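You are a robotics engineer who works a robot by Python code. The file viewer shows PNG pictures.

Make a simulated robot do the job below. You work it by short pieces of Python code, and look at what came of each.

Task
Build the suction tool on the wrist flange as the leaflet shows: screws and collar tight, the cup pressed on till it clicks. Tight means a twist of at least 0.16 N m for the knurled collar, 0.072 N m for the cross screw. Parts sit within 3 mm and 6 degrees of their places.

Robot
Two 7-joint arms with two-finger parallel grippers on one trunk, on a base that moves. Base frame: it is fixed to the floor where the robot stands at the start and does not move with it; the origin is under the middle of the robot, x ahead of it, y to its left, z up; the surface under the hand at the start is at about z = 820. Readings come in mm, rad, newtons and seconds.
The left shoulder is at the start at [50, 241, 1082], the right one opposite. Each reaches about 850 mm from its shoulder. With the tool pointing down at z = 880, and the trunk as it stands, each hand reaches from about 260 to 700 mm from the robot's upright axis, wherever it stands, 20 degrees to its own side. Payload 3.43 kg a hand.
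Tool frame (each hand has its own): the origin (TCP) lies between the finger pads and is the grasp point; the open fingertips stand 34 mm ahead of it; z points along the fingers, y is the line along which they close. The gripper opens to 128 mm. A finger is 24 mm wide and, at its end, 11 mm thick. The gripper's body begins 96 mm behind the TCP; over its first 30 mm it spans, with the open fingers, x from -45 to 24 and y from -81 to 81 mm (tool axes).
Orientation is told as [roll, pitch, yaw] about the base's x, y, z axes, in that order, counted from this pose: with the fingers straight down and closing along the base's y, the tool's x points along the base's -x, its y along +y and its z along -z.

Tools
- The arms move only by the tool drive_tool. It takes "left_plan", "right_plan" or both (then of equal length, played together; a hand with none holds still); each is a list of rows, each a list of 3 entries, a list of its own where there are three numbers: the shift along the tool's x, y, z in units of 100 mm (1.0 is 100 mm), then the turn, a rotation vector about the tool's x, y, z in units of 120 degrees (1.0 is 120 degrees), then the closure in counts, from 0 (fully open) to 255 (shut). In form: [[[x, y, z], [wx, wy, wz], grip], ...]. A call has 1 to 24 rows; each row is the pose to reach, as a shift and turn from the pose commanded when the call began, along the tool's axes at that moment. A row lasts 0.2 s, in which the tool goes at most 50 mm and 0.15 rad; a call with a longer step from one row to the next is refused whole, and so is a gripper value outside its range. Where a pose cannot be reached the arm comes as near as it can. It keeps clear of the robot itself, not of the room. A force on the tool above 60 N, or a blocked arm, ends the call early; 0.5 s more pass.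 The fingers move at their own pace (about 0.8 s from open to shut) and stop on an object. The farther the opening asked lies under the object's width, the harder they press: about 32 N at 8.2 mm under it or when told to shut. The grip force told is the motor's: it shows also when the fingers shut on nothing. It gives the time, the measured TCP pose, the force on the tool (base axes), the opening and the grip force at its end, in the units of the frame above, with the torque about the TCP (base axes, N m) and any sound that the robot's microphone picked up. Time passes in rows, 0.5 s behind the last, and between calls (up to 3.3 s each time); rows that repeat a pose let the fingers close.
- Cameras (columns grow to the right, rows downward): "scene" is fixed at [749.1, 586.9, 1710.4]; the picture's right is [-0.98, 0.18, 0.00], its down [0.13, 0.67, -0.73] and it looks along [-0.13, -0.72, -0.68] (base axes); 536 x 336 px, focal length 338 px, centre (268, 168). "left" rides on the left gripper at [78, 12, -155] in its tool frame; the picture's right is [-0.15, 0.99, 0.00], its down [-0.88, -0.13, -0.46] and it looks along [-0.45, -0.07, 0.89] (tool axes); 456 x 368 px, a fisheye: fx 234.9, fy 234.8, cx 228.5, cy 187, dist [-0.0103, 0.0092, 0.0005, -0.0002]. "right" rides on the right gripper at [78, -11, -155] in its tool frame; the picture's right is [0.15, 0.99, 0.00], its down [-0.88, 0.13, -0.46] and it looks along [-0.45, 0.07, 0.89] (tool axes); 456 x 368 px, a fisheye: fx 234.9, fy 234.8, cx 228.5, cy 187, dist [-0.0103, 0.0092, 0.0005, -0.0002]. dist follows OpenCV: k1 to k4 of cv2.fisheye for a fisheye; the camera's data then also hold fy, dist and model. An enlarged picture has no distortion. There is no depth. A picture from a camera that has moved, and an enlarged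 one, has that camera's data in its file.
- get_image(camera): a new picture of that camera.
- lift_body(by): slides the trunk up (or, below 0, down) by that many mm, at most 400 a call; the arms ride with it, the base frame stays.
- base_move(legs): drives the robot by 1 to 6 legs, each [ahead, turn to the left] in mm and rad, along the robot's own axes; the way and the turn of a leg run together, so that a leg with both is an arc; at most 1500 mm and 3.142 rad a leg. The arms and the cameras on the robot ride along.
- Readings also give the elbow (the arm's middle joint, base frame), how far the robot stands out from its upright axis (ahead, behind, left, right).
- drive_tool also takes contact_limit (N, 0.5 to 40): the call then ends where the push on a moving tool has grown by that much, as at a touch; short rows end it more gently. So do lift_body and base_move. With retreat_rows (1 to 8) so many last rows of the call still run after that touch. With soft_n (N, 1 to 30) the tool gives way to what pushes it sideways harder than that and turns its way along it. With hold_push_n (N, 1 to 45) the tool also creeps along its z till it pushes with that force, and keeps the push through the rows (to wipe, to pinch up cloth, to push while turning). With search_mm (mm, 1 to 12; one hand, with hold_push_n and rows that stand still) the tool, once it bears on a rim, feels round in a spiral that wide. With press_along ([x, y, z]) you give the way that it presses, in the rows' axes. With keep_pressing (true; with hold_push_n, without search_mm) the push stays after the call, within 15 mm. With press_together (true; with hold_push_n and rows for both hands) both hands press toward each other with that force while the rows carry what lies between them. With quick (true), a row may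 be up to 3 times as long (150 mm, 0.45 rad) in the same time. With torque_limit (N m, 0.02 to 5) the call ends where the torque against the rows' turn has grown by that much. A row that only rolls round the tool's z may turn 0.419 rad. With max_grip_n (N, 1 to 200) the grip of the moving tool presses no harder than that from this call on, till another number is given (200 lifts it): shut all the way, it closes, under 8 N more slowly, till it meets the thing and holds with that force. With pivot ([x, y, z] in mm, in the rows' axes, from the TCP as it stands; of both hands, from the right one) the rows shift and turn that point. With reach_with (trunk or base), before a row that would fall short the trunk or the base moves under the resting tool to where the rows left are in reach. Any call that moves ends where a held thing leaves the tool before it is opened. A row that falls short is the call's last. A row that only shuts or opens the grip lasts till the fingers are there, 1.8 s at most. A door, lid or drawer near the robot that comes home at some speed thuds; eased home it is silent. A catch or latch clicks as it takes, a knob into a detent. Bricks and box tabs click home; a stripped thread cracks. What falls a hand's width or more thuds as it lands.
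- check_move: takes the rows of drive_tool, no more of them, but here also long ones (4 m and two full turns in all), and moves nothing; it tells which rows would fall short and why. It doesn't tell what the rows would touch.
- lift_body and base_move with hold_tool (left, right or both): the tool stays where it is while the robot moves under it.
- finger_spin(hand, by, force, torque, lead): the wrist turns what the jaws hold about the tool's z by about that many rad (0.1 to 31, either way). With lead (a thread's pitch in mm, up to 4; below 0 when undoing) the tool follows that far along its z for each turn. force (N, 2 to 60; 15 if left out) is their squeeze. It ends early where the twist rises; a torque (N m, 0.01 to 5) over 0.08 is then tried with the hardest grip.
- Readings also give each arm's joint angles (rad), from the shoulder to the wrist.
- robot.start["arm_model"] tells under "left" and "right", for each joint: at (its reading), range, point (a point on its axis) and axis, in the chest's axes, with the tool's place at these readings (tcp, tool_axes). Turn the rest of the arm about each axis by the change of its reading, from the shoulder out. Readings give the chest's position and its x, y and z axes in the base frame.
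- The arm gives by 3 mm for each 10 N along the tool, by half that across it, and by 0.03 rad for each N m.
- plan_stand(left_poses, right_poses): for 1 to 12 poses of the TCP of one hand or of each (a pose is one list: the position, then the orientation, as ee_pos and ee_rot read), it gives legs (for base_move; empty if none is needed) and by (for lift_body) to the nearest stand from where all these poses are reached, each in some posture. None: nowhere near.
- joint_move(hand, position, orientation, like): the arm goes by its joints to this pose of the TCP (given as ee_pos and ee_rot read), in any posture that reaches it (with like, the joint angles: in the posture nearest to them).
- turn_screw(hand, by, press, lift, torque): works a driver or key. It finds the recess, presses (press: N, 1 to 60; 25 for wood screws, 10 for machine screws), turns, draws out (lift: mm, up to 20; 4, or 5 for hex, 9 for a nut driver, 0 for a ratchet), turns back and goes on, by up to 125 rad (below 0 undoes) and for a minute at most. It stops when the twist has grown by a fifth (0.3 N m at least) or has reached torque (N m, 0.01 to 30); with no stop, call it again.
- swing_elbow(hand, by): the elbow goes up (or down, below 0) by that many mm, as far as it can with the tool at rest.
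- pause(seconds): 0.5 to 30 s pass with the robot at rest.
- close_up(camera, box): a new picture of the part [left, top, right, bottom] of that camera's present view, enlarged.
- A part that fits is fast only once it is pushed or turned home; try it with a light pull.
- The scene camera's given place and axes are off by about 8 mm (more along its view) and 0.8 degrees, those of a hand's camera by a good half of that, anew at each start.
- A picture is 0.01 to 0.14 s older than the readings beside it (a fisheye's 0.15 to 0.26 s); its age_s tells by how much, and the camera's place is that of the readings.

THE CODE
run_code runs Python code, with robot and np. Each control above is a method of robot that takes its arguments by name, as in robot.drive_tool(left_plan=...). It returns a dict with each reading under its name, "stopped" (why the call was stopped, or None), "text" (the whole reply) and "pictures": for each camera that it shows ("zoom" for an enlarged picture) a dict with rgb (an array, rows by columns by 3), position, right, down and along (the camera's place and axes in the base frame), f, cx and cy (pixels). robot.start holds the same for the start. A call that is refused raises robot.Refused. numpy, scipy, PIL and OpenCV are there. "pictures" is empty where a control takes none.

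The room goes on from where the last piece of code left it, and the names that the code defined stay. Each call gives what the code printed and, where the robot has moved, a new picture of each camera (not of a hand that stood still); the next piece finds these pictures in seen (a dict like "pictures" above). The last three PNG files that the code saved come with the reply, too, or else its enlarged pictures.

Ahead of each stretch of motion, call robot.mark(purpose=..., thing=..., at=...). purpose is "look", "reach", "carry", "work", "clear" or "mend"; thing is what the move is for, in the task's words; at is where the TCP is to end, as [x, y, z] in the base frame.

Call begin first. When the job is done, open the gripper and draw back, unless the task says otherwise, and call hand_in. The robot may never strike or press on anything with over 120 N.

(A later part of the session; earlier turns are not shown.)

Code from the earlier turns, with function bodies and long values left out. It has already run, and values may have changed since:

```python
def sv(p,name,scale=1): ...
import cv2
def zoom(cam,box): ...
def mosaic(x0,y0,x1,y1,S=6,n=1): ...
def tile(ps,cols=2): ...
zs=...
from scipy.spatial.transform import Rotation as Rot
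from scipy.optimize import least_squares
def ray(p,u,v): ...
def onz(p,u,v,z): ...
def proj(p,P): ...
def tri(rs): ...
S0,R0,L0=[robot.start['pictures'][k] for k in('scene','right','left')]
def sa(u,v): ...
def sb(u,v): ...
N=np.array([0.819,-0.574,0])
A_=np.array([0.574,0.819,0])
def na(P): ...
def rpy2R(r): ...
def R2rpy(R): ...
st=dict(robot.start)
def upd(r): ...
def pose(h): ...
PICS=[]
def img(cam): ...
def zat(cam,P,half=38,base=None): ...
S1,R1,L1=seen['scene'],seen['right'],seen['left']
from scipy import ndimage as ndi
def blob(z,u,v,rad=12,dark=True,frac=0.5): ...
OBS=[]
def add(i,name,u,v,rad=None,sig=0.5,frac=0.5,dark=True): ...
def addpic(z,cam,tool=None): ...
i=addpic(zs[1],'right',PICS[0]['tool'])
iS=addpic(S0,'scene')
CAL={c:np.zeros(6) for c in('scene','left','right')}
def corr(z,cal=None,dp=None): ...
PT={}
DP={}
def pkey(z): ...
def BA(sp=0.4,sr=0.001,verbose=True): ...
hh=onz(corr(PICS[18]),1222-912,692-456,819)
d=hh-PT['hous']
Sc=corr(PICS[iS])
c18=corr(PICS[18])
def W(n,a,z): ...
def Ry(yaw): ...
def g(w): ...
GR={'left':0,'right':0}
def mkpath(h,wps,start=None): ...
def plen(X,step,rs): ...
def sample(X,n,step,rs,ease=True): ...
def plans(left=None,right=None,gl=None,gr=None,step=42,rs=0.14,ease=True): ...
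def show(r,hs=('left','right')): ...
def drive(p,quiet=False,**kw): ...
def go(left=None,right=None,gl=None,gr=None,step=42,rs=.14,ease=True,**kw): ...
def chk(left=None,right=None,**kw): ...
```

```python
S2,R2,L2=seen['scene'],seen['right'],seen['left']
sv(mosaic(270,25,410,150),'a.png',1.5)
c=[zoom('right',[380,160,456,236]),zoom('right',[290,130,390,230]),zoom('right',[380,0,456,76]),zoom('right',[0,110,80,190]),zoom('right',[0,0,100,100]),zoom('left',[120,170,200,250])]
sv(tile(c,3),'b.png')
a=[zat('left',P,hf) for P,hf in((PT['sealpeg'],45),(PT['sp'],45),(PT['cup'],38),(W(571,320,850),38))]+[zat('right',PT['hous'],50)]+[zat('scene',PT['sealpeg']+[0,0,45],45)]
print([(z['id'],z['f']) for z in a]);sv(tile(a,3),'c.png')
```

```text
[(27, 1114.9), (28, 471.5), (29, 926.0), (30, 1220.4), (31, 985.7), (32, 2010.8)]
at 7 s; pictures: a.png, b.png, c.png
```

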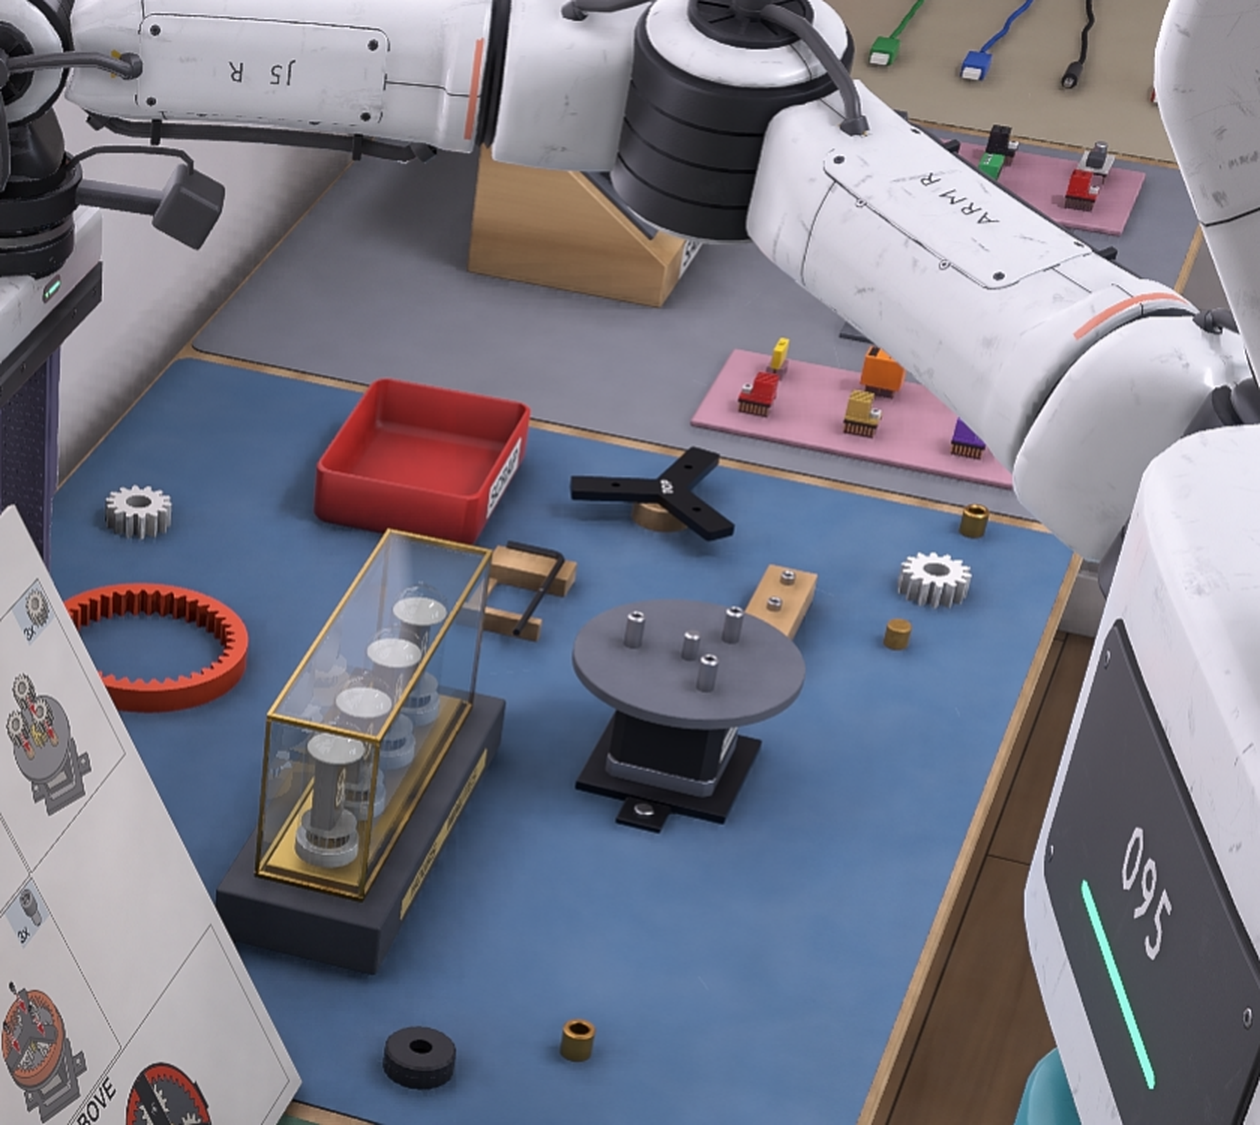

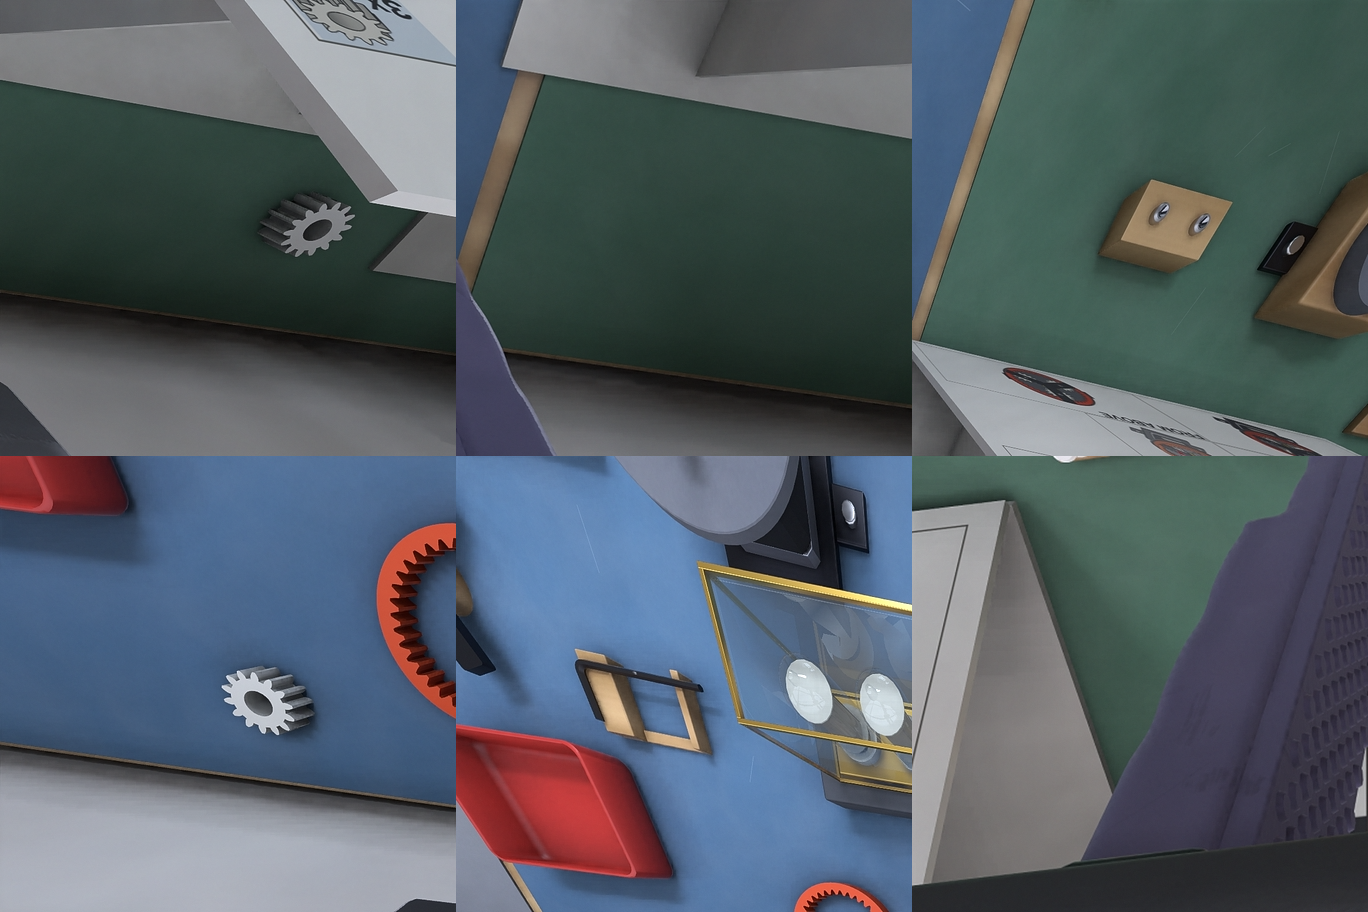

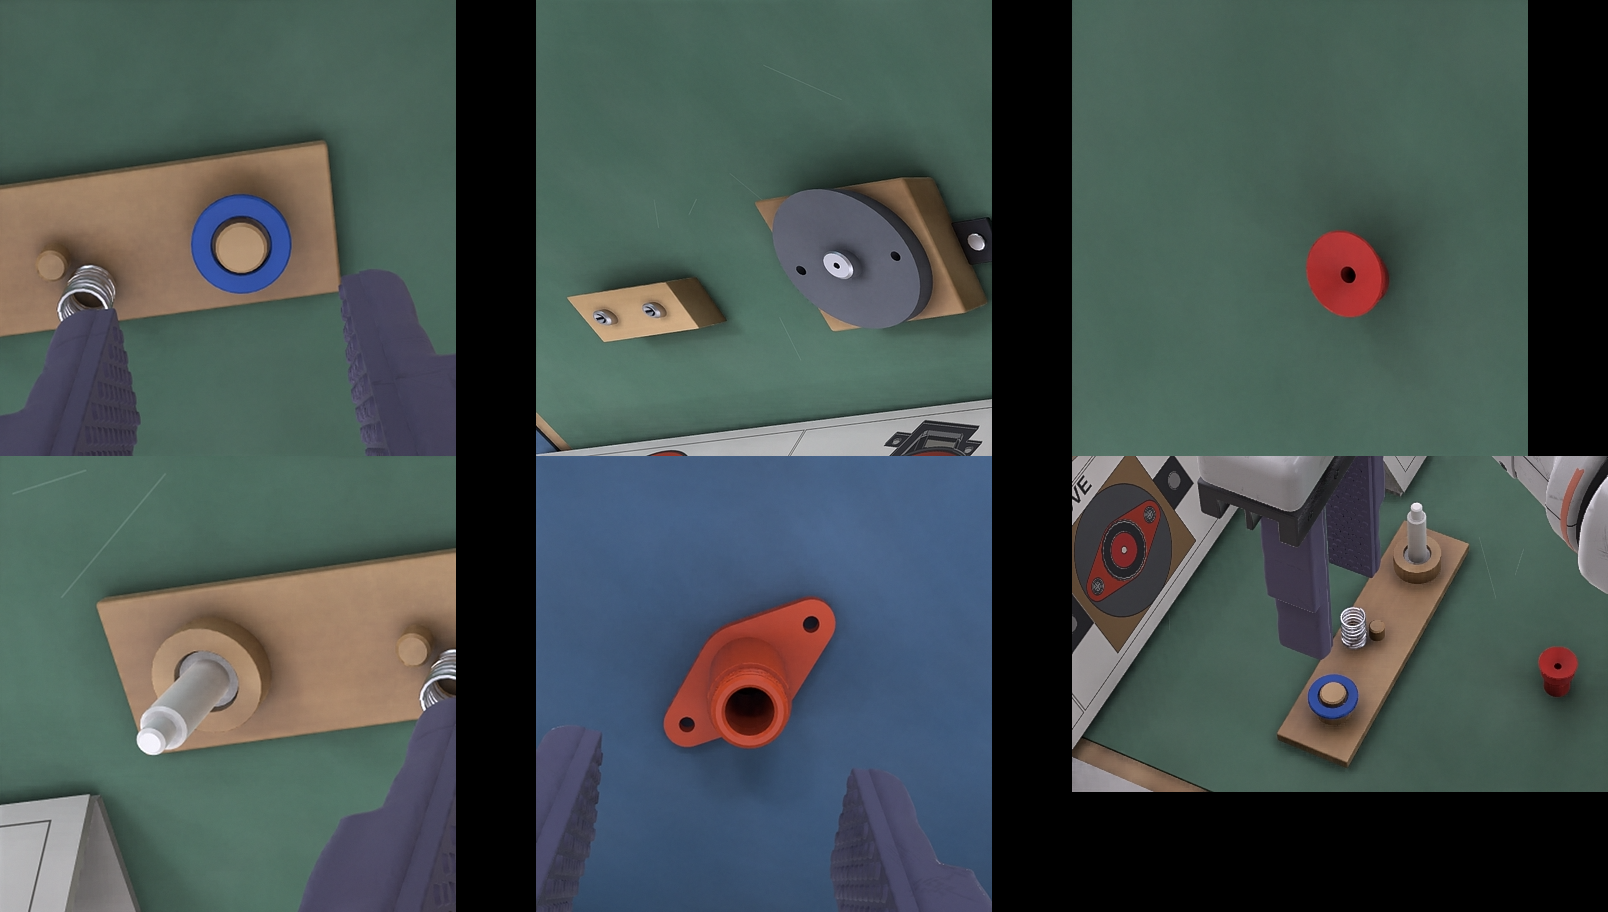

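```python
def circ(C,r,n=72,R=None):
    t=np.linspace(0,2*np.pi,n,endpoint=False);d=np.c_[np.cos(t),np.sin(t),0*t]
    if R is not None: d=d@R.T
    return np.asarray(C)+r*d
def fitc(z,C,r,win=5,sel=None,fixr=False,draw=None,R=None):
    C=np.array(C,float);im=cv2.GaussianBlur(z['rgb'].astype(np.float32),(0,0),0.8)
    E=np.eye(3) if R is None else R
    for it in range(4):
        q=proj(z,circ(C,r,R=R));tg=np.roll(q,-1,0)-np.roll(q,1,0);nn=np.c_[tg[:,1],-tg[:,0]];nn/=np.linalg.norm(nn,axis=1)[:,None]
        c=proj(z,C);ang=np.degrees(np.arctan2(q[:,1]-c[1],q[:,0]-c[0]))%360
        ok=np.ones(len(q),bool) if sel is None else np.any([((ang-a0)%360)<=((a1-a0)%360) for a0,a1 in sel],0)
        w=win if it<2 else min(win,2.5);s=np.arange(-w,w+.01,.25)
        X=q[:,None]+s[None,:,None]*nn[:,None]
        v=np.stack([ndi.map_coordinates(im[...,k],[X[...,1]-.5,X[...,0]-.5],order=3,mode='nearest') for k in range(3)],-1)
        gr=np.linalg.norm(np.gradient(v,axis=1),axis=2);e=q+s[gr.argmax(1)][:,None]*nn
        f=lambda x:(((proj(z,circ(C+E[:,:2]@x[:2],r+(0 if fixr else x[2]),R=R))-e)*nn).sum(1))[ok]
        so=least_squares(f,np.zeros(3),loss='cauchy',f_scale=.7);C=C+E[:,:2]@so.x[:2];r+=0 if fixr else so.x[2]
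    if draw is not None: dcirc(draw,z,C,r,R=R)
    return C,r,np.median(np.abs(so.fun))
def big(z,k=2): return cv2.resize(z['rgb'],None,fx=k,fy=k,interpolation=cv2.INTER_CUBIC)
def dcirc(im,z,C,r,col=(255,255,0),R=None,n=48):
    k=im.shape[0]/z['rgb'].shape[0]
    for u,v in np.r_[proj(z,circ(C,r,n,R)),[proj(z,C)]]: cv2.circle(im,(int(u*k),int(v*k)),1,col,-1)
def addc(i,name,u,v,zz,r,win=5,sel=None,sig=.5):
    z=corr(PICS[i]);im=big(z);C,r,e=fitc(z,onz(z,u,v,zz),r,win,sel,draw=im);uv=proj(z,C)
    OBS[:]=[o for o in OBS if not(o[0]==i and o[1]==name)];OBS.append((i,name,uv[0],uv[1],sig))
    print(i,name,C,'r %.2f e %.2f'%(r,e),uv);return im
add(28,'sp',837-536,266,7);add(28,'h1',801-536,271,11,frac=.6);add(28,'h2',896-536,256,11,frac=.6);add(28,'t2',976-536,242,sig=1.5)
add(28,'s1',601-536,318);add(28,'s2',651-536,311)
add(29,'cup',1348-1072,274,14);add(30,'pl',152,741-456);add(30,'peg',413,649-456);add(27,'peg',51,266)
addc(27,'sealpeg',241,248,833,6.3,3);im1=addc(27,'seal',241,244,831,12.5)
addc(12,'seal',750-536,602-336,831,12.5,3);addc(21,'seal',1205-912,364,831,12.5,3);addc(15,'seal',1115-912,334,831,12.5,3)
addc(32,'seal',1333-1072,695-456,831,12.5,3);add(32,'cup',1558-1072,666-456,8);add(32,'pl',1417-1072,508-456)
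im2=addc(31,'hous',749-536,711-456,863,7.5,3)
add(31,'e1',811-536,624-456,14);add(31,'e2',687-536,724-456,14);add(18,'e1',1222-912,692-456,9)
i=addpic(c[2],'right',pose('right'));add(i,'s1',1163-912,211);add(i,'s2',1204-912,222);add(i,'t1',1296-912,245,sig=1.5)
addc(18,'hous',1139-912,723-456,863,7.5,3)
BA()
sv(tile([im1,im2]),'a.png')
Sc=corr(PICS[iS]);PT['filt']=onz(Sc,270+898/9,25+626/9,828);print('filter',PT['filt'],na(PT['filt']))
```

```text
27 sealpeg [696.61   3.23 833.  ] r 6.51 e 0.01 [241.4  248.11]
27 seal [696.44   3.38 831.  ] r 12.87 e 0.25 [241.3  245.04]
12 seal [697.44  -0.19 831.  ] r 12.78 e 0.22 [214.74 266.2 ]
21 seal [697.66   0.27 831.  ] r 12.89 e 0.01 [293.08 364.08]
15 seal [697.43  -1.11 831.  ] r 12.81 e 0.02 [203.68 334.95]
32 seal [697.44   0.08 831.  ] r 12.80 e 0.13 [261.13 239.82]
31 hous [ 502.62 -680.85  863.  ] r 7.40 e 0.00 [213.69 255.8 ]
18 hous [ 501.33 -677.22  863.  ] r 7.38 e 0.03 [226.96 269.99]
rms 0.3614723673594849 bad []
scene [-2.81  0.92  3.54] [4.   6.27 0.24] sd [3.64 3.58 3.71] [2.86 2.8  3.05]
left [-1.1   0.78 -3.62] [13.94  9.31 -3.48] sd [1.67 1.93 2.76] [2.43 2.1  2.03]
right [1.48 0.12 3.72] [-4.29  4.04 -4.67] sd [1.37 1.8  2.61] [2.45 2.14 1.72]
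bush [ 258.44 -473.48  826.54] [ 483.44 -239.43] [1.11 1.37 3.24]
collar [ 334.51 -476.63  824.  ] [ 547.55 -198.35] [1.12 1.45 3.21]
cup [583.38   7.6  828.81] [473.42 341.09] [1.51 1.69 2.91]
e1 [ 500.98 -653.29  812.44] [ 785.29 -247.48] [1.37 1.34 3.38]
gear [ 271.27 -321.49  825.33] [ 406.7  -107.59] [1.08 1.19 3.08]
h1 [ 487.49 -174.46  844.95] [499.39 136.94] [1.28 1.41 2.86]
h2 [ 518.82 -130.21  845.11] [499.65 191.16] [1.34 1.48 2.86]
hous [ 507.17 -680.19  855.43] [ 805.81 -265.96] [1.41 1.41 3.39]
peg [670.59 -37.47 823.37] [570.72 354.23] [1.54 1.75 3.  ]
pl [641.76 -78.23 866.18] [570.51 304.3 ] [1.46 1.67 2.91]
s1 [ 409.16 -302.26  830.09] [508.6  -12.69] [1.16 1.27 2.91]
s2 [ 427.8  -276.05  830.21] [508.82  19.48] [1.19 1.3  2.9 ]
seal [699.7    3.74 829.02] [570.91 404.69] [1.59 1.82 2.99]
sealpeg [699.82   3.73 831.33] [571.01 404.75] [1.6  1.82 3.02]
sp [ 503.16 -152.38  851.96] [499.56 164.01] [1.31 1.44 2.85]
t1 [ 471.82 -196.52  817.4 ] [499.22 109.88] [1.31 1.42 2.96]
t2 [ 534.51 -107.98  817.61] [499.74 218.37] [1.41 1.55 2.94]
left [ 273.9  136.3 1250.5] [ 0.15  0.15 -0.3 ] [ 1.79 -0.45  0.37]
left [ 436.1   30.4 1349.2] [-0.47  0.12  0.12] [ 0.07  0.82 -0.45]
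left [ 641.3   56.2 1104.9] [ 0.12 -0.32  0.2 ] [-0.96  0.54  0.27]
right [ 328.6 -180.3 1227.3] [ 0.15 -0.5  -0.31] [ 0.2  -0.05 -0.24]
right [ 406.1 -290.8 1326.1] [-0.05  0.63  0.65] [0.27 0.26 1.12]
right [ 424.1 -648.9 1153.5] [ 0.03 -0.03 -0.26] [-0.51 -0.1  -0.63]
filter [ -35.92 -786.49  828.  ] [ 422.03 -664.75  828.  ]
at 7 s; pictures: a.png
```

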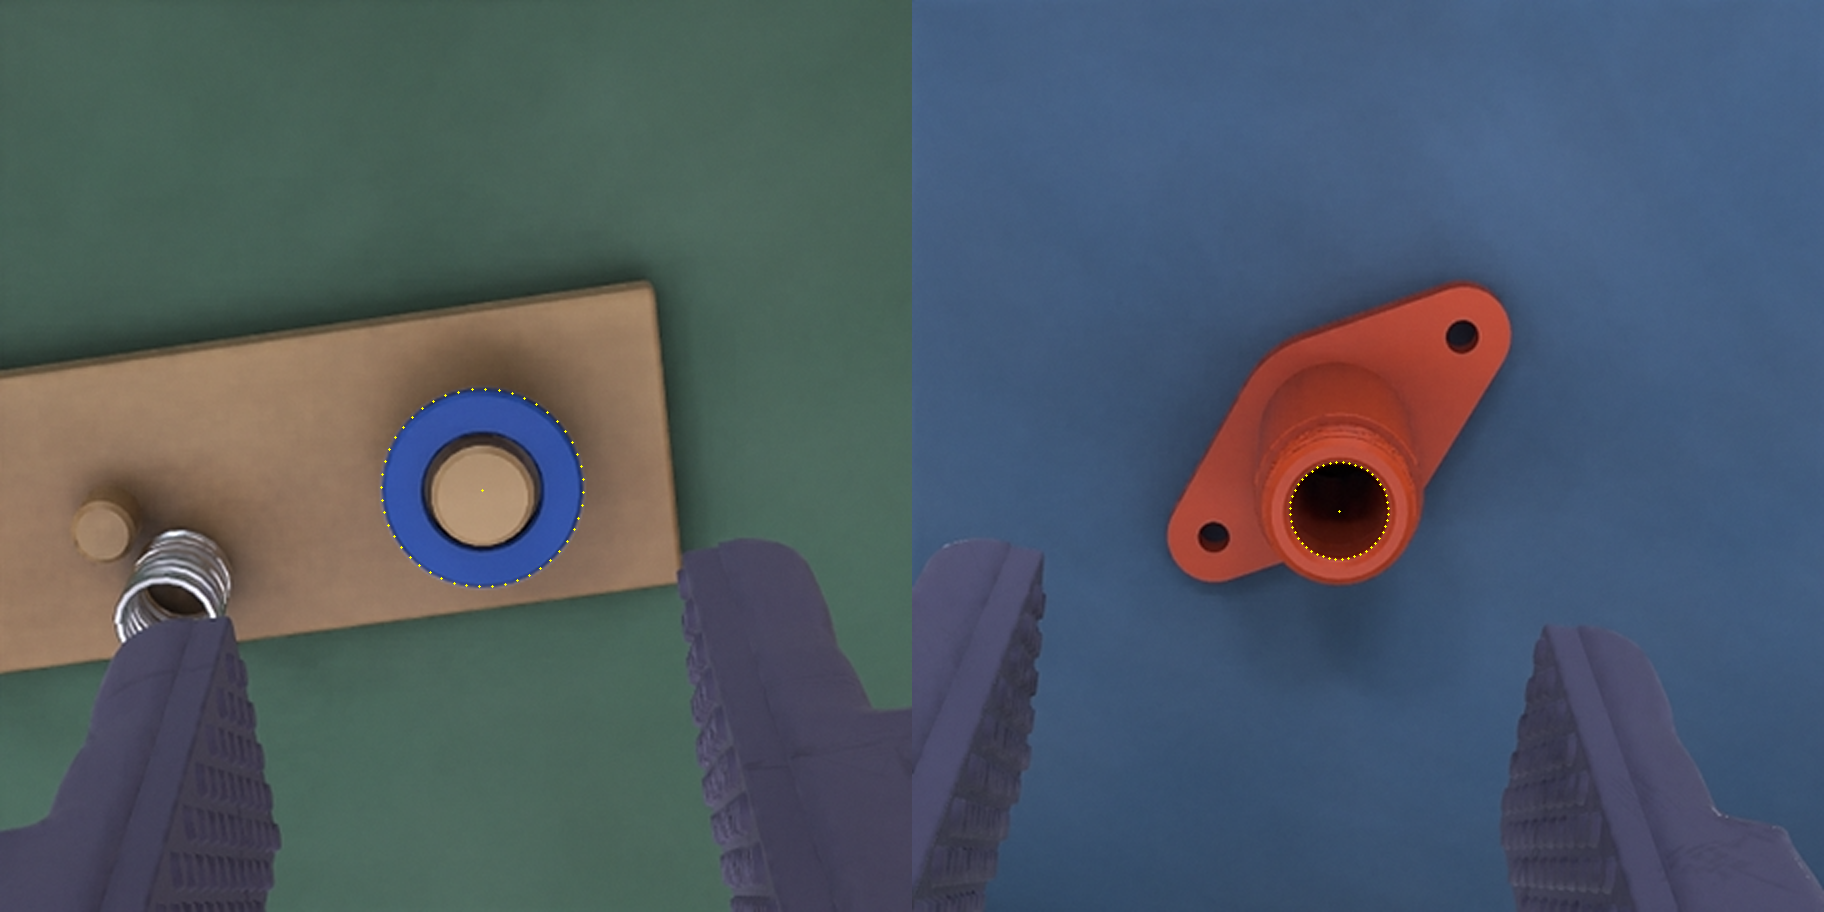

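```python
p,R=pose('left')
z=zat('scene',p+[0,0,-25],20);print(z['id']);zc=corr(z);im=big(z,3)
w=st['left_gripper_width']
for sy in(-1,1):
    for sx in(-12,12):
        for dy in(0,11):
            u,v=proj(zc,p+R@[sx,sy*(w/2+dy),34])*3;cv2.circle(im,(int(u),int(v)),3,(255,255,0),-1)
sv(im,'a.png')
def intool(z,u,v,tz):
    zc=corr(z);p,R=z['tool'];o,d=ray(zc,u,v);o=R.T@(o-p);d=R.T@d;return o+d*(tz-o[2])/d[2]
for i,uv in((27,(115,309)),(27,(339.5,277.5)),(31,(65.5,276)),(31,(317.5,313))): print(i,intool(PICS[i],*uv,34),PICS[i]['w'])
print(intool(PICS[1],707-456,363,34))
i=addpic(zs[3],'right',PICS[0]['tool']);PICS[i]['w']=128;print(i,intool(PICS[i],313,602-456,34))
print(intool(PICS[19],202,380,34))
sv(tile([cv2.resize(PICS[1]['rgb'][330:410,200:280],None,fx=6,fy=6),cv2.resize(zs[3]['rgb'][120:200,280:360],None,fx=6,fy=6),cv2.resize(PICS[19]['rgb'][360:440,160:240],None,fx=6,fy=6)],3),'b.png')
```

```text
34
27 [ 15.88 -18.08  34.  ] 40.7
27 [16.   22.74 34.  ] 40.7
31 [ 14.76 -25.89  34.  ] 50.1
31 [14.84 24.41 34.  ] 50.1
[ 15.38 -60.11  34.  ]
35 [15.29 64.52 34.  ]
[ 14.5  -60.79  34.  ]
at 7 s; pictures: a.png, b.png
```

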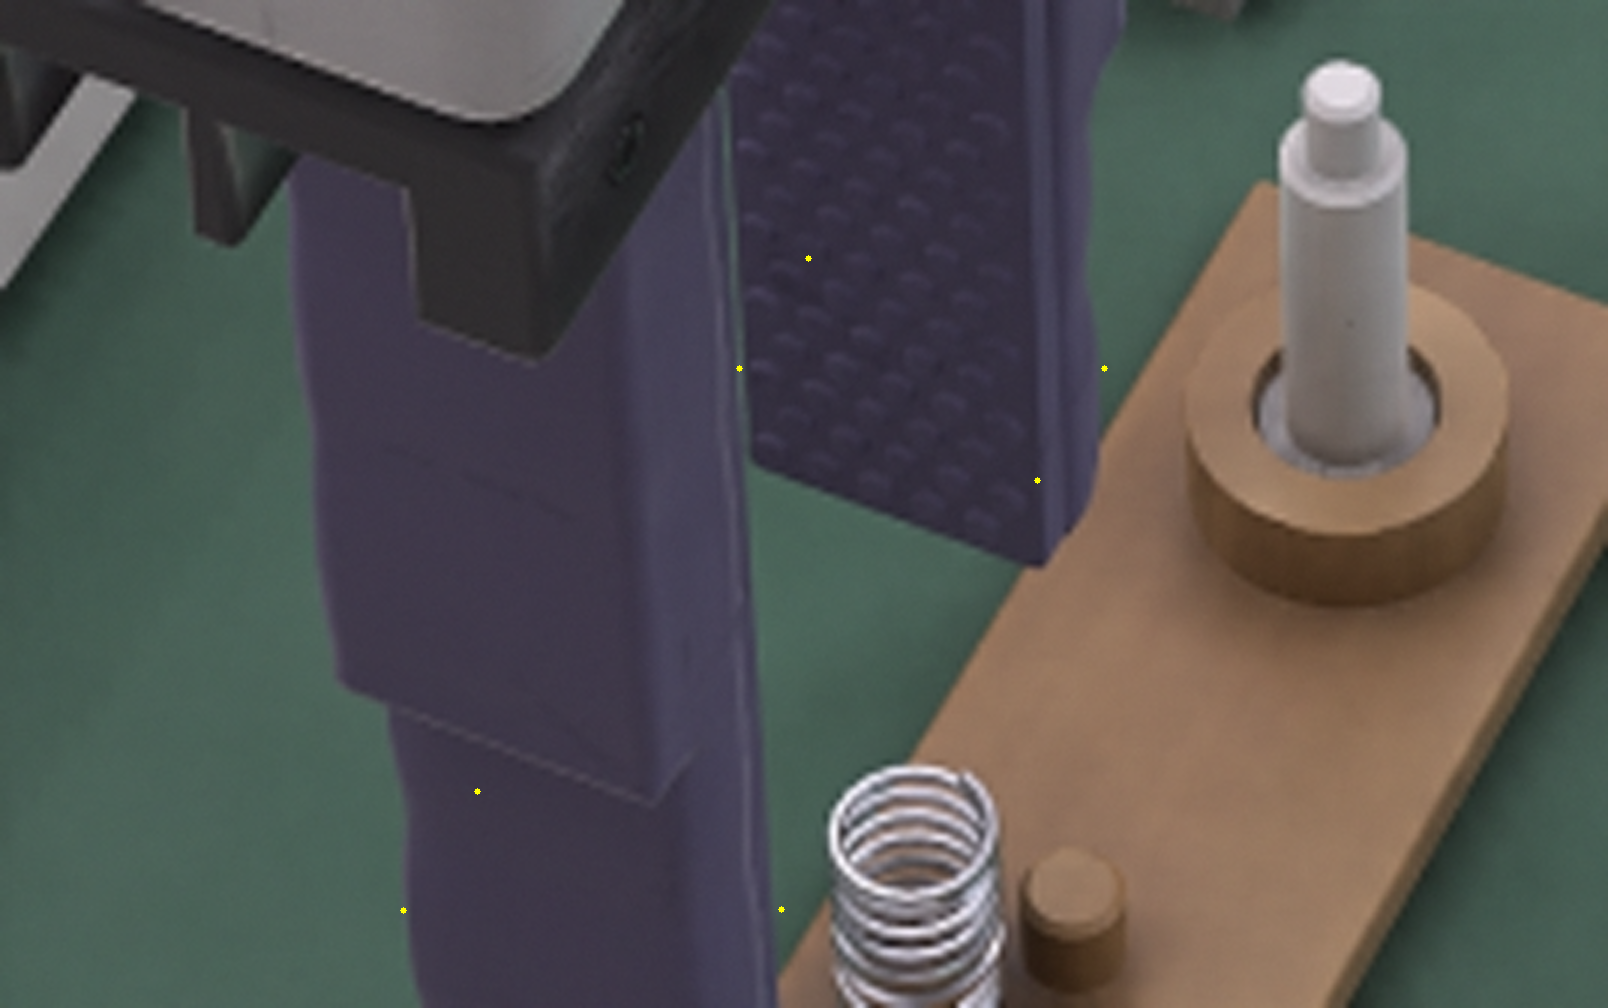

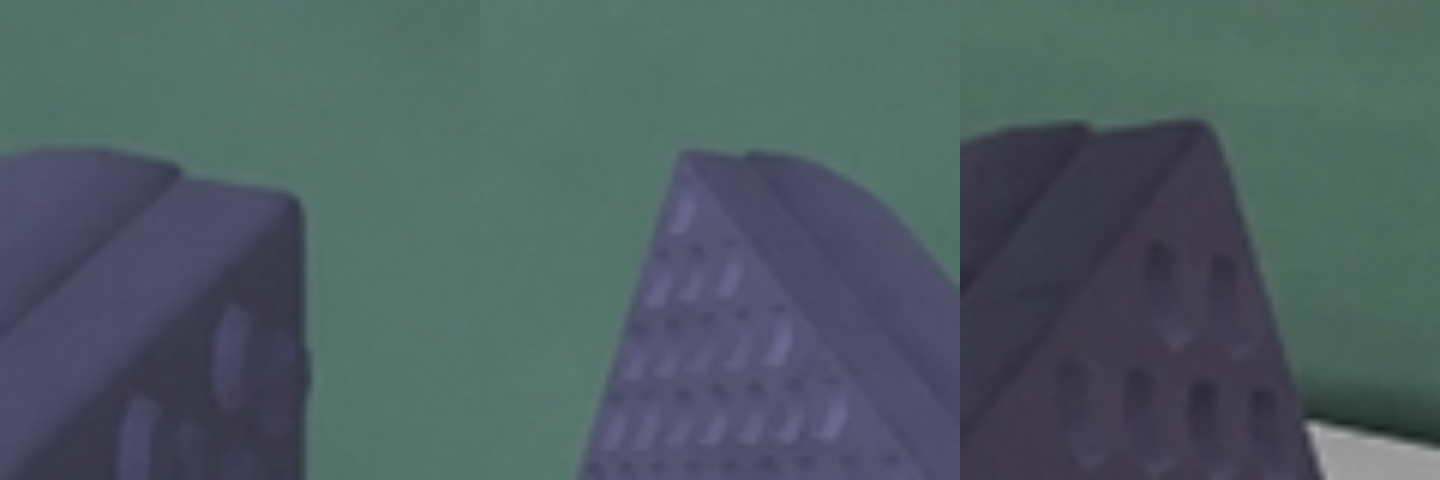

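```python
FOBS=[] # pic, hand-pose, width, sx, sy, u, v, sig, key
def addf(i,sx,sy,u,v,sig=1.5,hp=None):
    z=PICS[hp if hp is not None else i];FOBS.append((i,z['tool'],z['w'],sx,sy,u,v,sig,pkey(z)))
addf(27,1,-1,115,309);addf(27,1,1,339.5,277.5);addf(31,1,-1,65.5,276);addf(31,1,1,317.5,313)
addf(1,1,-1,200+299/6,330+196/6,3);addf(35,1,1,280+(683-480)/6,120+151/6,2);addf(19,1,-1,160+(1208-960)/6,360+121/6,3)
addf(34,1,-1,1042/3,569/3,2,27);addf(34,-1,-1,752/3,461/3,2,27)
FG=np.array([11.7,0,34.])
def BA(sp=0.4,sr=0.001,verbose=True,only=None):
    names=sorted({o[1] for o in OBS if len({pkey(PICS[q[0]]) for q in OBS if q[1]==o[1]})>1})
    obs=[o for o in OBS if o[1] in names]
    keys=sorted({pkey(PICS[o[0]]) for o in obs if PICS[o[0]]['cam']!='scene'}|{o[8] for o in FOBS})
    cams=['scene','left','right']
    P0=[tri([ray(corr(PICS[o[0]]),o[2],o[3]) for o in obs if o[1]==n])[0] for n in names]
    x0=np.r_[np.concatenate([CAL[c] for c in cams]),np.zeros(6*len(keys)+3),np.ravel(P0)]
    pri=np.r_[[6,6,10,.01,.01,.01],[3,3,5,.008,.008,.008]*2,([sp]*3+[sr]*3)*len(keys),.3,1,.4]
    ids=sorted({o[0] for o in obs+FOBS})
    def un(x): return {c:x[6*k:6*k+6] for k,c in enumerate(cams)},{c:x[18+6*k:24+6*k] for k,c in enumerate(keys)},dict(zip(names,x[len(pri):].reshape(-1,3)))
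    def f(x):
        cal,dp,P=un(x);Z={i:corr(PICS[i],cal,dp.get(pkey(PICS[i]))) for i in ids};fg=FG+x[len(pri)-3:len(pri)]
        fr=[]
        for i,(p,R),w,sx,sy,u,v,sig,k in FOBS:
            d=dp[k];Q=p+d[:3]+Rot.from_rotvec(d[3:]).as_matrix()@R@[sx*fg[0],sy*(w/2+fg[1]),fg[2]]
            fr.append((proj(Z[i],Q)-[u,v])/sig)
        return np.r_[np.concatenate([(proj(Z[o[0]],P[o[1]])-o[2:4])/o[4] for o in obs]+fr),x[:len(pri)]/pri]
    s=least_squares(f,x0,x_scale=np.r_[pri,np.ones(3*len(names))],loss='soft_l1',f_scale=2)
    cal,dp,P=un(s.x);CAL.update(cal);PT.update(P);DP.update(dp)
    sd=np.sqrt(np.diag(np.linalg.inv(s.jac.T@s.jac)));cs,_,Ps=un(sd)
    res=s.fun[:2*len(obs)].reshape(-1,2)
    print('rms',res.std(),'bad',[(o[0],o[1],r_.round(1)) for o,r_ in zip(obs,res) if np.abs(r_).max()>2.5])
    print('finger',FG+s.x[len(pri)-3:len(pri)],s.fun[2*len(obs):2*len(obs)+2*len(FOBS)].round(1))
    for c in cams: print(c,cal[c][:3],cal[c][3:]*1000,'sd',cs[c][:3],cs[c][3:]*1000)
    for n in (only or names): print(n,P[n],na(P[n])[:2],Ps[n])
    for k in (keys if verbose else []): print(k[0],np.array(k[1:]),dp[k][:3],dp[k][3:]*1000)
BA()
```

```text
rms 0.3609109282789771 bad []
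finger [11.69  1.1  34.15] [-0.6  0.2 -0.   0.4  2.6 -0.1  1.  -0.2 -3.6  0.5 -4.6  0.3  1.3 -2.5
 -0.2 -0.5 -0.1 -0.6]
scene [-2.84 -6.19  1.24] [4.58 6.49 1.75] sd [2.82 2.94 2.51] [2.66 2.43 2.56]
left [ -2.66   6.39 -10.93] [15.02  9.03 -2.12] sd [0.44 0.57 1.23] [1.97 1.84 1.35]
right [ 1.4   4.29 -4.36] [-4.67  2.83 -4.24] sd [0.51 0.56 1.21] [1.92 1.78 1.22]
bush [ 258.5  -474.12  835.93] [ 483.86 -239.92] [0.77 1.07 1.96]
collar [ 334.5  -477.36  833.38] [ 547.96 -198.96] [0.68 1.09 1.87]
cup [583.41   5.93 838.75] [474.41 339.74] [0.57 0.52 1.1 ]
e1 [ 500.63 -653.59  822.78] [ 785.17 -247.93] [0.76 0.55 2.04]
gear [ 271.57 -322.14  834.99] [ 407.32 -107.95] [0.66 0.68 1.66]
h1 [ 487.58 -175.55  854.75] [500.09 136.1 ] [0.52 0.49 1.09]
h2 [ 518.88 -131.43  854.95] [500.4  190.19] [0.53 0.49 1.07]
hous [ 506.76 -680.38  865.75] [ 805.57 -266.35] [0.76 0.6  2.05]
peg [670.29 -39.08 833.42] [571.4  352.74] [0.55 0.59 1.22]
pl [641.54 -79.69 876.07] [571.16 302.98] [0.5  0.56 1.16]
s1 [ 409.27 -303.1   839.74] [509.17 -13.31] [0.56 0.57 1.24]
s2 [ 427.91 -276.94  839.86] [509.42  18.8 ] [0.56 0.56 1.22]
seal [699.36   1.96 839.08] [571.65 403.03] [0.54 0.58 1.17]
sealpeg [699.47   1.95 841.38] [571.75 403.09] [0.55 0.58 1.24]
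sp [ 503.24 -153.53  861.76] [500.28 163.12] [0.52 0.49 1.08]
t1 [ 471.96 -197.59  827.02] [499.95 109.08] [0.64 0.61 1.31]
t2 [ 534.55 -109.29  827.53] [500.53 217.33] [0.62 0.6  1.21]
left [ 273.9  136.3 1250.5] [ 0.18  0.16 -0.24] [ 1.79 -0.59  0.22]
left [ 436.1   30.4 1349.2] [-0.46  0.25 -0.04] [ 0.28  0.93 -0.35]
left [ 641.3   56.2 1104.9] [ 0.1  -0.18  0.23] [-1.19  0.71  0.39]
right [ 328.6 -180.3 1227.3] [ 0.25 -0.99 -0.38] [ 0.08 -0.22 -0.53]
right [ 406.1 -290.8 1326.1] [-0.09  0.41  0.61] [0.09 0.26 1.17]
right [ 424.1 -648.9 1153.5] [-0.03  0.06 -0.12] [-0.09  0.01 -0.41]
at 7 s; pictures: none, as the robot has not moved
```

```python
def Rcam(z):
    U,_,Vt=np.linalg.svd(np.array([z['right'],z['down'],z['along']]).T);return U@Vt
MT={'left':(np.array([77.6,11.8,-155.4]),np.array(robot.start['arm_model']['left']['tool_axes'])@Rcam(L0)),'right':(np.array([77.9,-10.9,-155.1]),np.array(robot.start['arm_model']['right']['tool_axes'])@Rcam(R0))}
def tool_of(z,h):
    R=Rot.from_matrix(Rcam(z)@MT[h][1].T).as_matrix();return z['position']-R@MT[h][0],R
def pose(h): return tool_of(img(h),h)
for h in('left','right'):
    for z in({'left':L0,'right':R0}[h],{'left':L1,'right':R1}[h],{'left':L2,'right':R2}[h],img(h)):
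        p,R=tool_of(z,h);print(h,p,R2rpy(R)*1000)
print(W(797,-275,1000))
for z in PICS:
    if z['cam']!='scene': z['tool']=tool_of(z,z['cam'])
FOBS[:]=[(o[0],PICS[27 if o[0]==34 else o[0]]['tool'])+o[2:] for o in FOBS]
BA(.3,.0008)
```

```text
left [ 351.5   124.47 1095.1 ] [-0.2  0.  -0. ]
left [ 508.01   -1.02 1193.79] [   0.54    0.06 -262.03]
left [697.95   2.17 949.39] [   2.3     1.01 -615.07]
left [697.95   2.17 949.39] [   2.3     1.01 -615.07]
right [ 406.5  -169.42 1072.2 ] [-0.1  0.   0. ]
right [ 484.04 -300.52 1170.94] [  -0.64    0.68 -262.08]
right [ 494.18 -684.63  998.4 ] [   0.49    0.04 -611.5 ]
right [ 494.18 -684.63  998.4 ] [   0.49    0.04 -611.5 ]
[ 494.89 -682.7  1000.  ]
rms 0.4103659549412883 bad []
finger [11.72  0.98 34.13] [ 0.1 -0.2  0.2  0.2  0.  -0.1 -0.3 -0.1  0.1  0.  -0.2  0.2  1.4 -0.3
  0.1 -0.8  0.1 -0.8]
scene [-2.68 -4.84  0.11] [4.52 5.87 2.33] sd [2.75 2.78 2.35] [2.48 2.34 2.44]
left [-1.7   5.89 -9.87] [15.02  9.15 -2.18] sd [0.38 0.51 1.11] [1.71 1.52 1.17]
right [ 0.03  3.75 -2.83] [-4.86  4.86 -3.22] sd [0.4  0.51 1.04] [1.63 1.54 1.02]
bush [ 258.95 -473.63  834.6 ] [ 483.94 -239.26] [0.68 1.   1.8 ]
collar [ 334.86 -476.91  831.98] [ 548.   -198.38] [0.59 1.01 1.7 ]
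cup [584.07   6.55 836.9 ] [474.59 340.62] [0.5  0.43 1.01]
e1 [ 501.19 -654.41  818.9 ] [ 786.1  -248.28] [0.65 0.43 1.74]
gear [ 271.81 -322.05  833.14] [ 407.47 -107.74] [0.58 0.6  1.53]
h1 [ 488.03 -175.35  852.75] [500.35 136.52] [0.46 0.4  0.99]
h2 [ 519.39 -131.14  852.97] [500.66 190.72] [0.46 0.41 0.97]
hous [ 507.37 -681.48  861.86] [ 806.7 -266.9] [0.65 0.47 1.74]
peg [671.1  -38.56 831.56] [571.76 353.63] [0.47 0.51 1.14]
pl [642.29 -79.3  874.17] [571.55 303.73] [0.43 0.49 1.07]
s1 [ 409.6  -303.    837.82] [509.38 -13.05] [0.48 0.47 1.11]
s2 [ 428.26 -276.81  837.97] [509.63  19.11] [0.49 0.47 1.1 ]
seal [700.21   2.56 837.28] [572.   404.01] [0.46 0.48 1.08]
sealpeg [700.33   2.56 839.58] [572.1  404.08] [0.47 0.49 1.16]
sp [ 503.72 -153.3   859.78] [500.54 163.58] [0.45 0.4  0.97]
t1 [ 472.31 -197.34  825.32] [500.1  109.48] [0.57 0.53 1.21]
t2 [ 535.1  -108.91  825.56] [500.76 217.95] [0.56 0.52 1.12]
left [ 273.9  136.3 1250.5] [ 0.15  0.06 -0.21] [ 1.6  -0.52  0.25]
left [ 436.1   30.4 1349.2] [-0.51  0.03  0.05] [ 0.07  0.84 -0.46]
left [ 641.3   56.2 1104.9] [ 0.13 -0.2   0.09] [-0.94  0.5   0.29]
right [ 328.6 -180.3 1227.3] [ 0.14 -0.37 -0.16] [-0.   -0.06 -0.2 ]
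right [ 406.1 -290.8 1326.1] [-0.05  0.63  0.51] [0.41 0.27 1.05]
right [ 424.1 -648.9 1153.5] [ 0.03 -0.02 -0.19] [-0.4  -0.09 -0.67]
at 7 s; pictures: none, as the robot has not moved
```

```python
YB=-0.616
def rep(h):
    p,R=pose(h);print(h,'true',p,R2rpy(R)*1000);return p,R
r=go(left=[([700.3,2.6,867.3],Ry(YB))],step=30)
p,R=rep('left')
z1=zat('left',p+[0,0,-30],38);z2=zat('scene',p+[0,0,-30],25)
i1=big(z1);i2=big(z2)
print(fitc(corr(z1),PT['seal'],12.5,8,draw=i1),z1['id'],z2['id'])
sv(tile([i1,i2]),'a.png')
```

```text
t 8.6 stopped None
left [698.7  -0.  867.9] rot [0.003, 0.0, -0.613] F [0.3, -0.2, -0.3] T [-0.01, -0.01, -0.01] w 40.7 gf 0.1 q [1.513, 0.534, -1.73, 1.372, 1.557, -1.377, 0.49] elb [549.0, 252.9, 1163.4]
  | left joints allow a turn about the tool's z of: [3.491, -2.443]
  | robot x, y, heading: [135.6, -31.0, -0.256]
  | chest position: [135.9, -30.0, 1180.8]
left true [699.04   0.69 867.93] [   1.63   -0.6  -614.27]
(array([699.02,   0.2 , 837.28]), np.float64(13.067387853129361), np.float64(0.4443885356350796)) 36 37
at 9 s; pictures: scene, left
```

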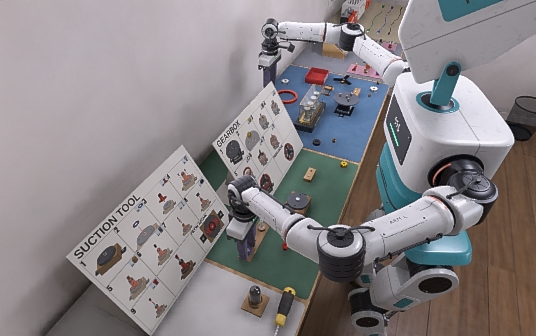

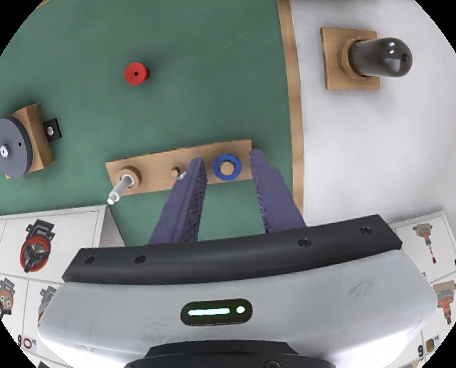

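```python
NS=[0]
def out(im,scale=1):
    NS[0]+=1;sv(im,'p%03d.png'%NS[0],scale)
out(tile([i1,i2]))
a=[zat('left',P,hf) for P,hf in((PT['sp'],38),(PT['cup'],38),(PT['pl'],38))]
print([z['id'] for z in a]);out(tile(a,3))
```

```text
[38, 39, 40]
at 9 s; pictures: p002.png
```

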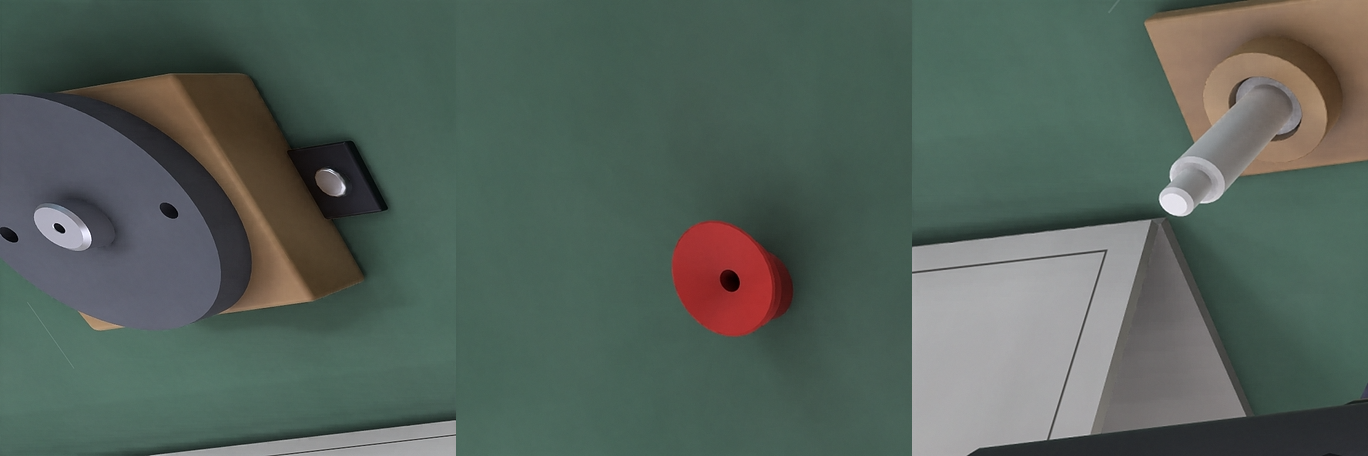

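```python
def out(im,scale=1):
    im=im['rgb'] if isinstance(im,dict) else im
    scale=min(scale,1900/im.shape[1],1500/im.shape[0]);NS[0]+=1;sv(im,'p%03d.png'%NS[0],scale)
out(tile([i1,i2]))
add(38,'sp',60,228,10);add(38,'h2',169,210,16,frac=.6);add(38,'t2',329,182,sig=2);add(39,'cup',730,281,18);add(40,'pl',1173,203)
u,v=proj(corr(z1),[699,0.2,839.6]);addc(36,'sealpeg',u,v,839.6,6.5,4)
BA(.9,.001)
```

```text
36 sealpeg [699.17   0.03 839.6 ] r 6.58 e 0.01 [224.5  225.87]
rms 0.3848747986268026 bad []
finger [11.72  0.97 34.12] [-0.1 -0.2  0.4  0.1  0.2  0.  -0.5 -0.1  0.4  0.1 -0.3  0.2  1.1 -0.2
  0.2 -0.8  0.1 -0.7]
scene [-1.46 -3.26  2.11] [7.01 5.19 5.42] sd [2.92 3.05 2.64] [2.78 2.55 2.69]
left [-1.14  4.89 -9.26] [10.8   6.48 -1.72] sd [0.51 0.63 1.18] [2.44 2.27 1.63]
right [ 0.55  3.77 -3.11] [-4.89  2.31 -3.03] sd [0.52 0.65 1.22] [2.54 2.17 1.62]
bush [ 258.5  -474.26  835.08] [ 483.94 -240.04] [0.96 1.25 2.09]
collar [ 334.5  -477.46  832.9 ] [ 548.01 -199.03] [0.87 1.27 2.01]
cup [584.17   5.26 837.47] [475.42 339.62] [0.74 0.66 1.15]
e1 [ 500.23 -653.99  822.27] [ 785.08 -248.49] [1.04 0.91 2.39]
gear [ 271.7  -322.48  833.55] [ 407.62 -108.16] [0.83 0.85 1.74]
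h1 [ 487.96 -176.13  853.62] [500.73 135.84] [0.65 0.63 1.15]
h2 [ 519.34 -132.04  853.75] [501.13 189.96] [0.65 0.62 1.12]
hous [ 506.3  -680.74  865.16] [ 805.4  -266.91] [1.05 1.   2.39]
peg [670.93 -39.93 832.49] [572.41 352.42] [0.75 0.74 1.27]
pl [641.9  -80.35 875.7 ] [571.84 302.64] [0.67 0.7  1.18]
s1 [ 409.47 -303.57  838.8 ] [509.61 -13.59] [0.7  0.72 1.32]
s2 [ 428.15 -277.45  838.89] [509.91  18.52] [0.69 0.71 1.29]
seal [700.03   1.07 838.13] [572.71 402.69] [0.76 0.74 1.23]
sealpeg [700.12   1.1  840.35] [572.77 402.77] [0.77 0.74 1.28]
sp [ 503.65 -154.12  860.57] [500.95 162.87] [0.64 0.61 1.13]
t1 [ 472.31 -198.16  826.02] [500.57 108.81] [0.76 0.73 1.38]
t2 [ 535.04 -109.94  826.48] [501.3  217.07] [0.74 0.71 1.21]
left [ 273.9  136.3 1250.5] [ 0.06 -0.19 -1.  ] [ 0.94 -0.28 -0.17]
left [ 436.1   30.4 1349.2] [-1.57  0.12  0.17] [ 0.04  0.39 -0.39]
left [ 641.3   56.2 1104.9] [-0.23 -1.37  0.81] [-0.49  0.24  0.33]
left [ 642.2   54.9 1023.3] [ 1.43  0.61 -0.77] [-0.01  0.25  0.34]
right [ 328.6 -180.3 1227.3] [ 0.38 -0.65 -0.21] [ 0.19  0.   -0.5 ]
right [ 406.1 -290.8 1326.1] [-0.1   0.86  1.01] [-0.3  -0.03  0.99]
right [ 424.1 -648.9 1153.5] [-0.05  0.51 -0.04] [ 0.16  0.04 -0.36]
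at 9 s; pictures: p003.png
```

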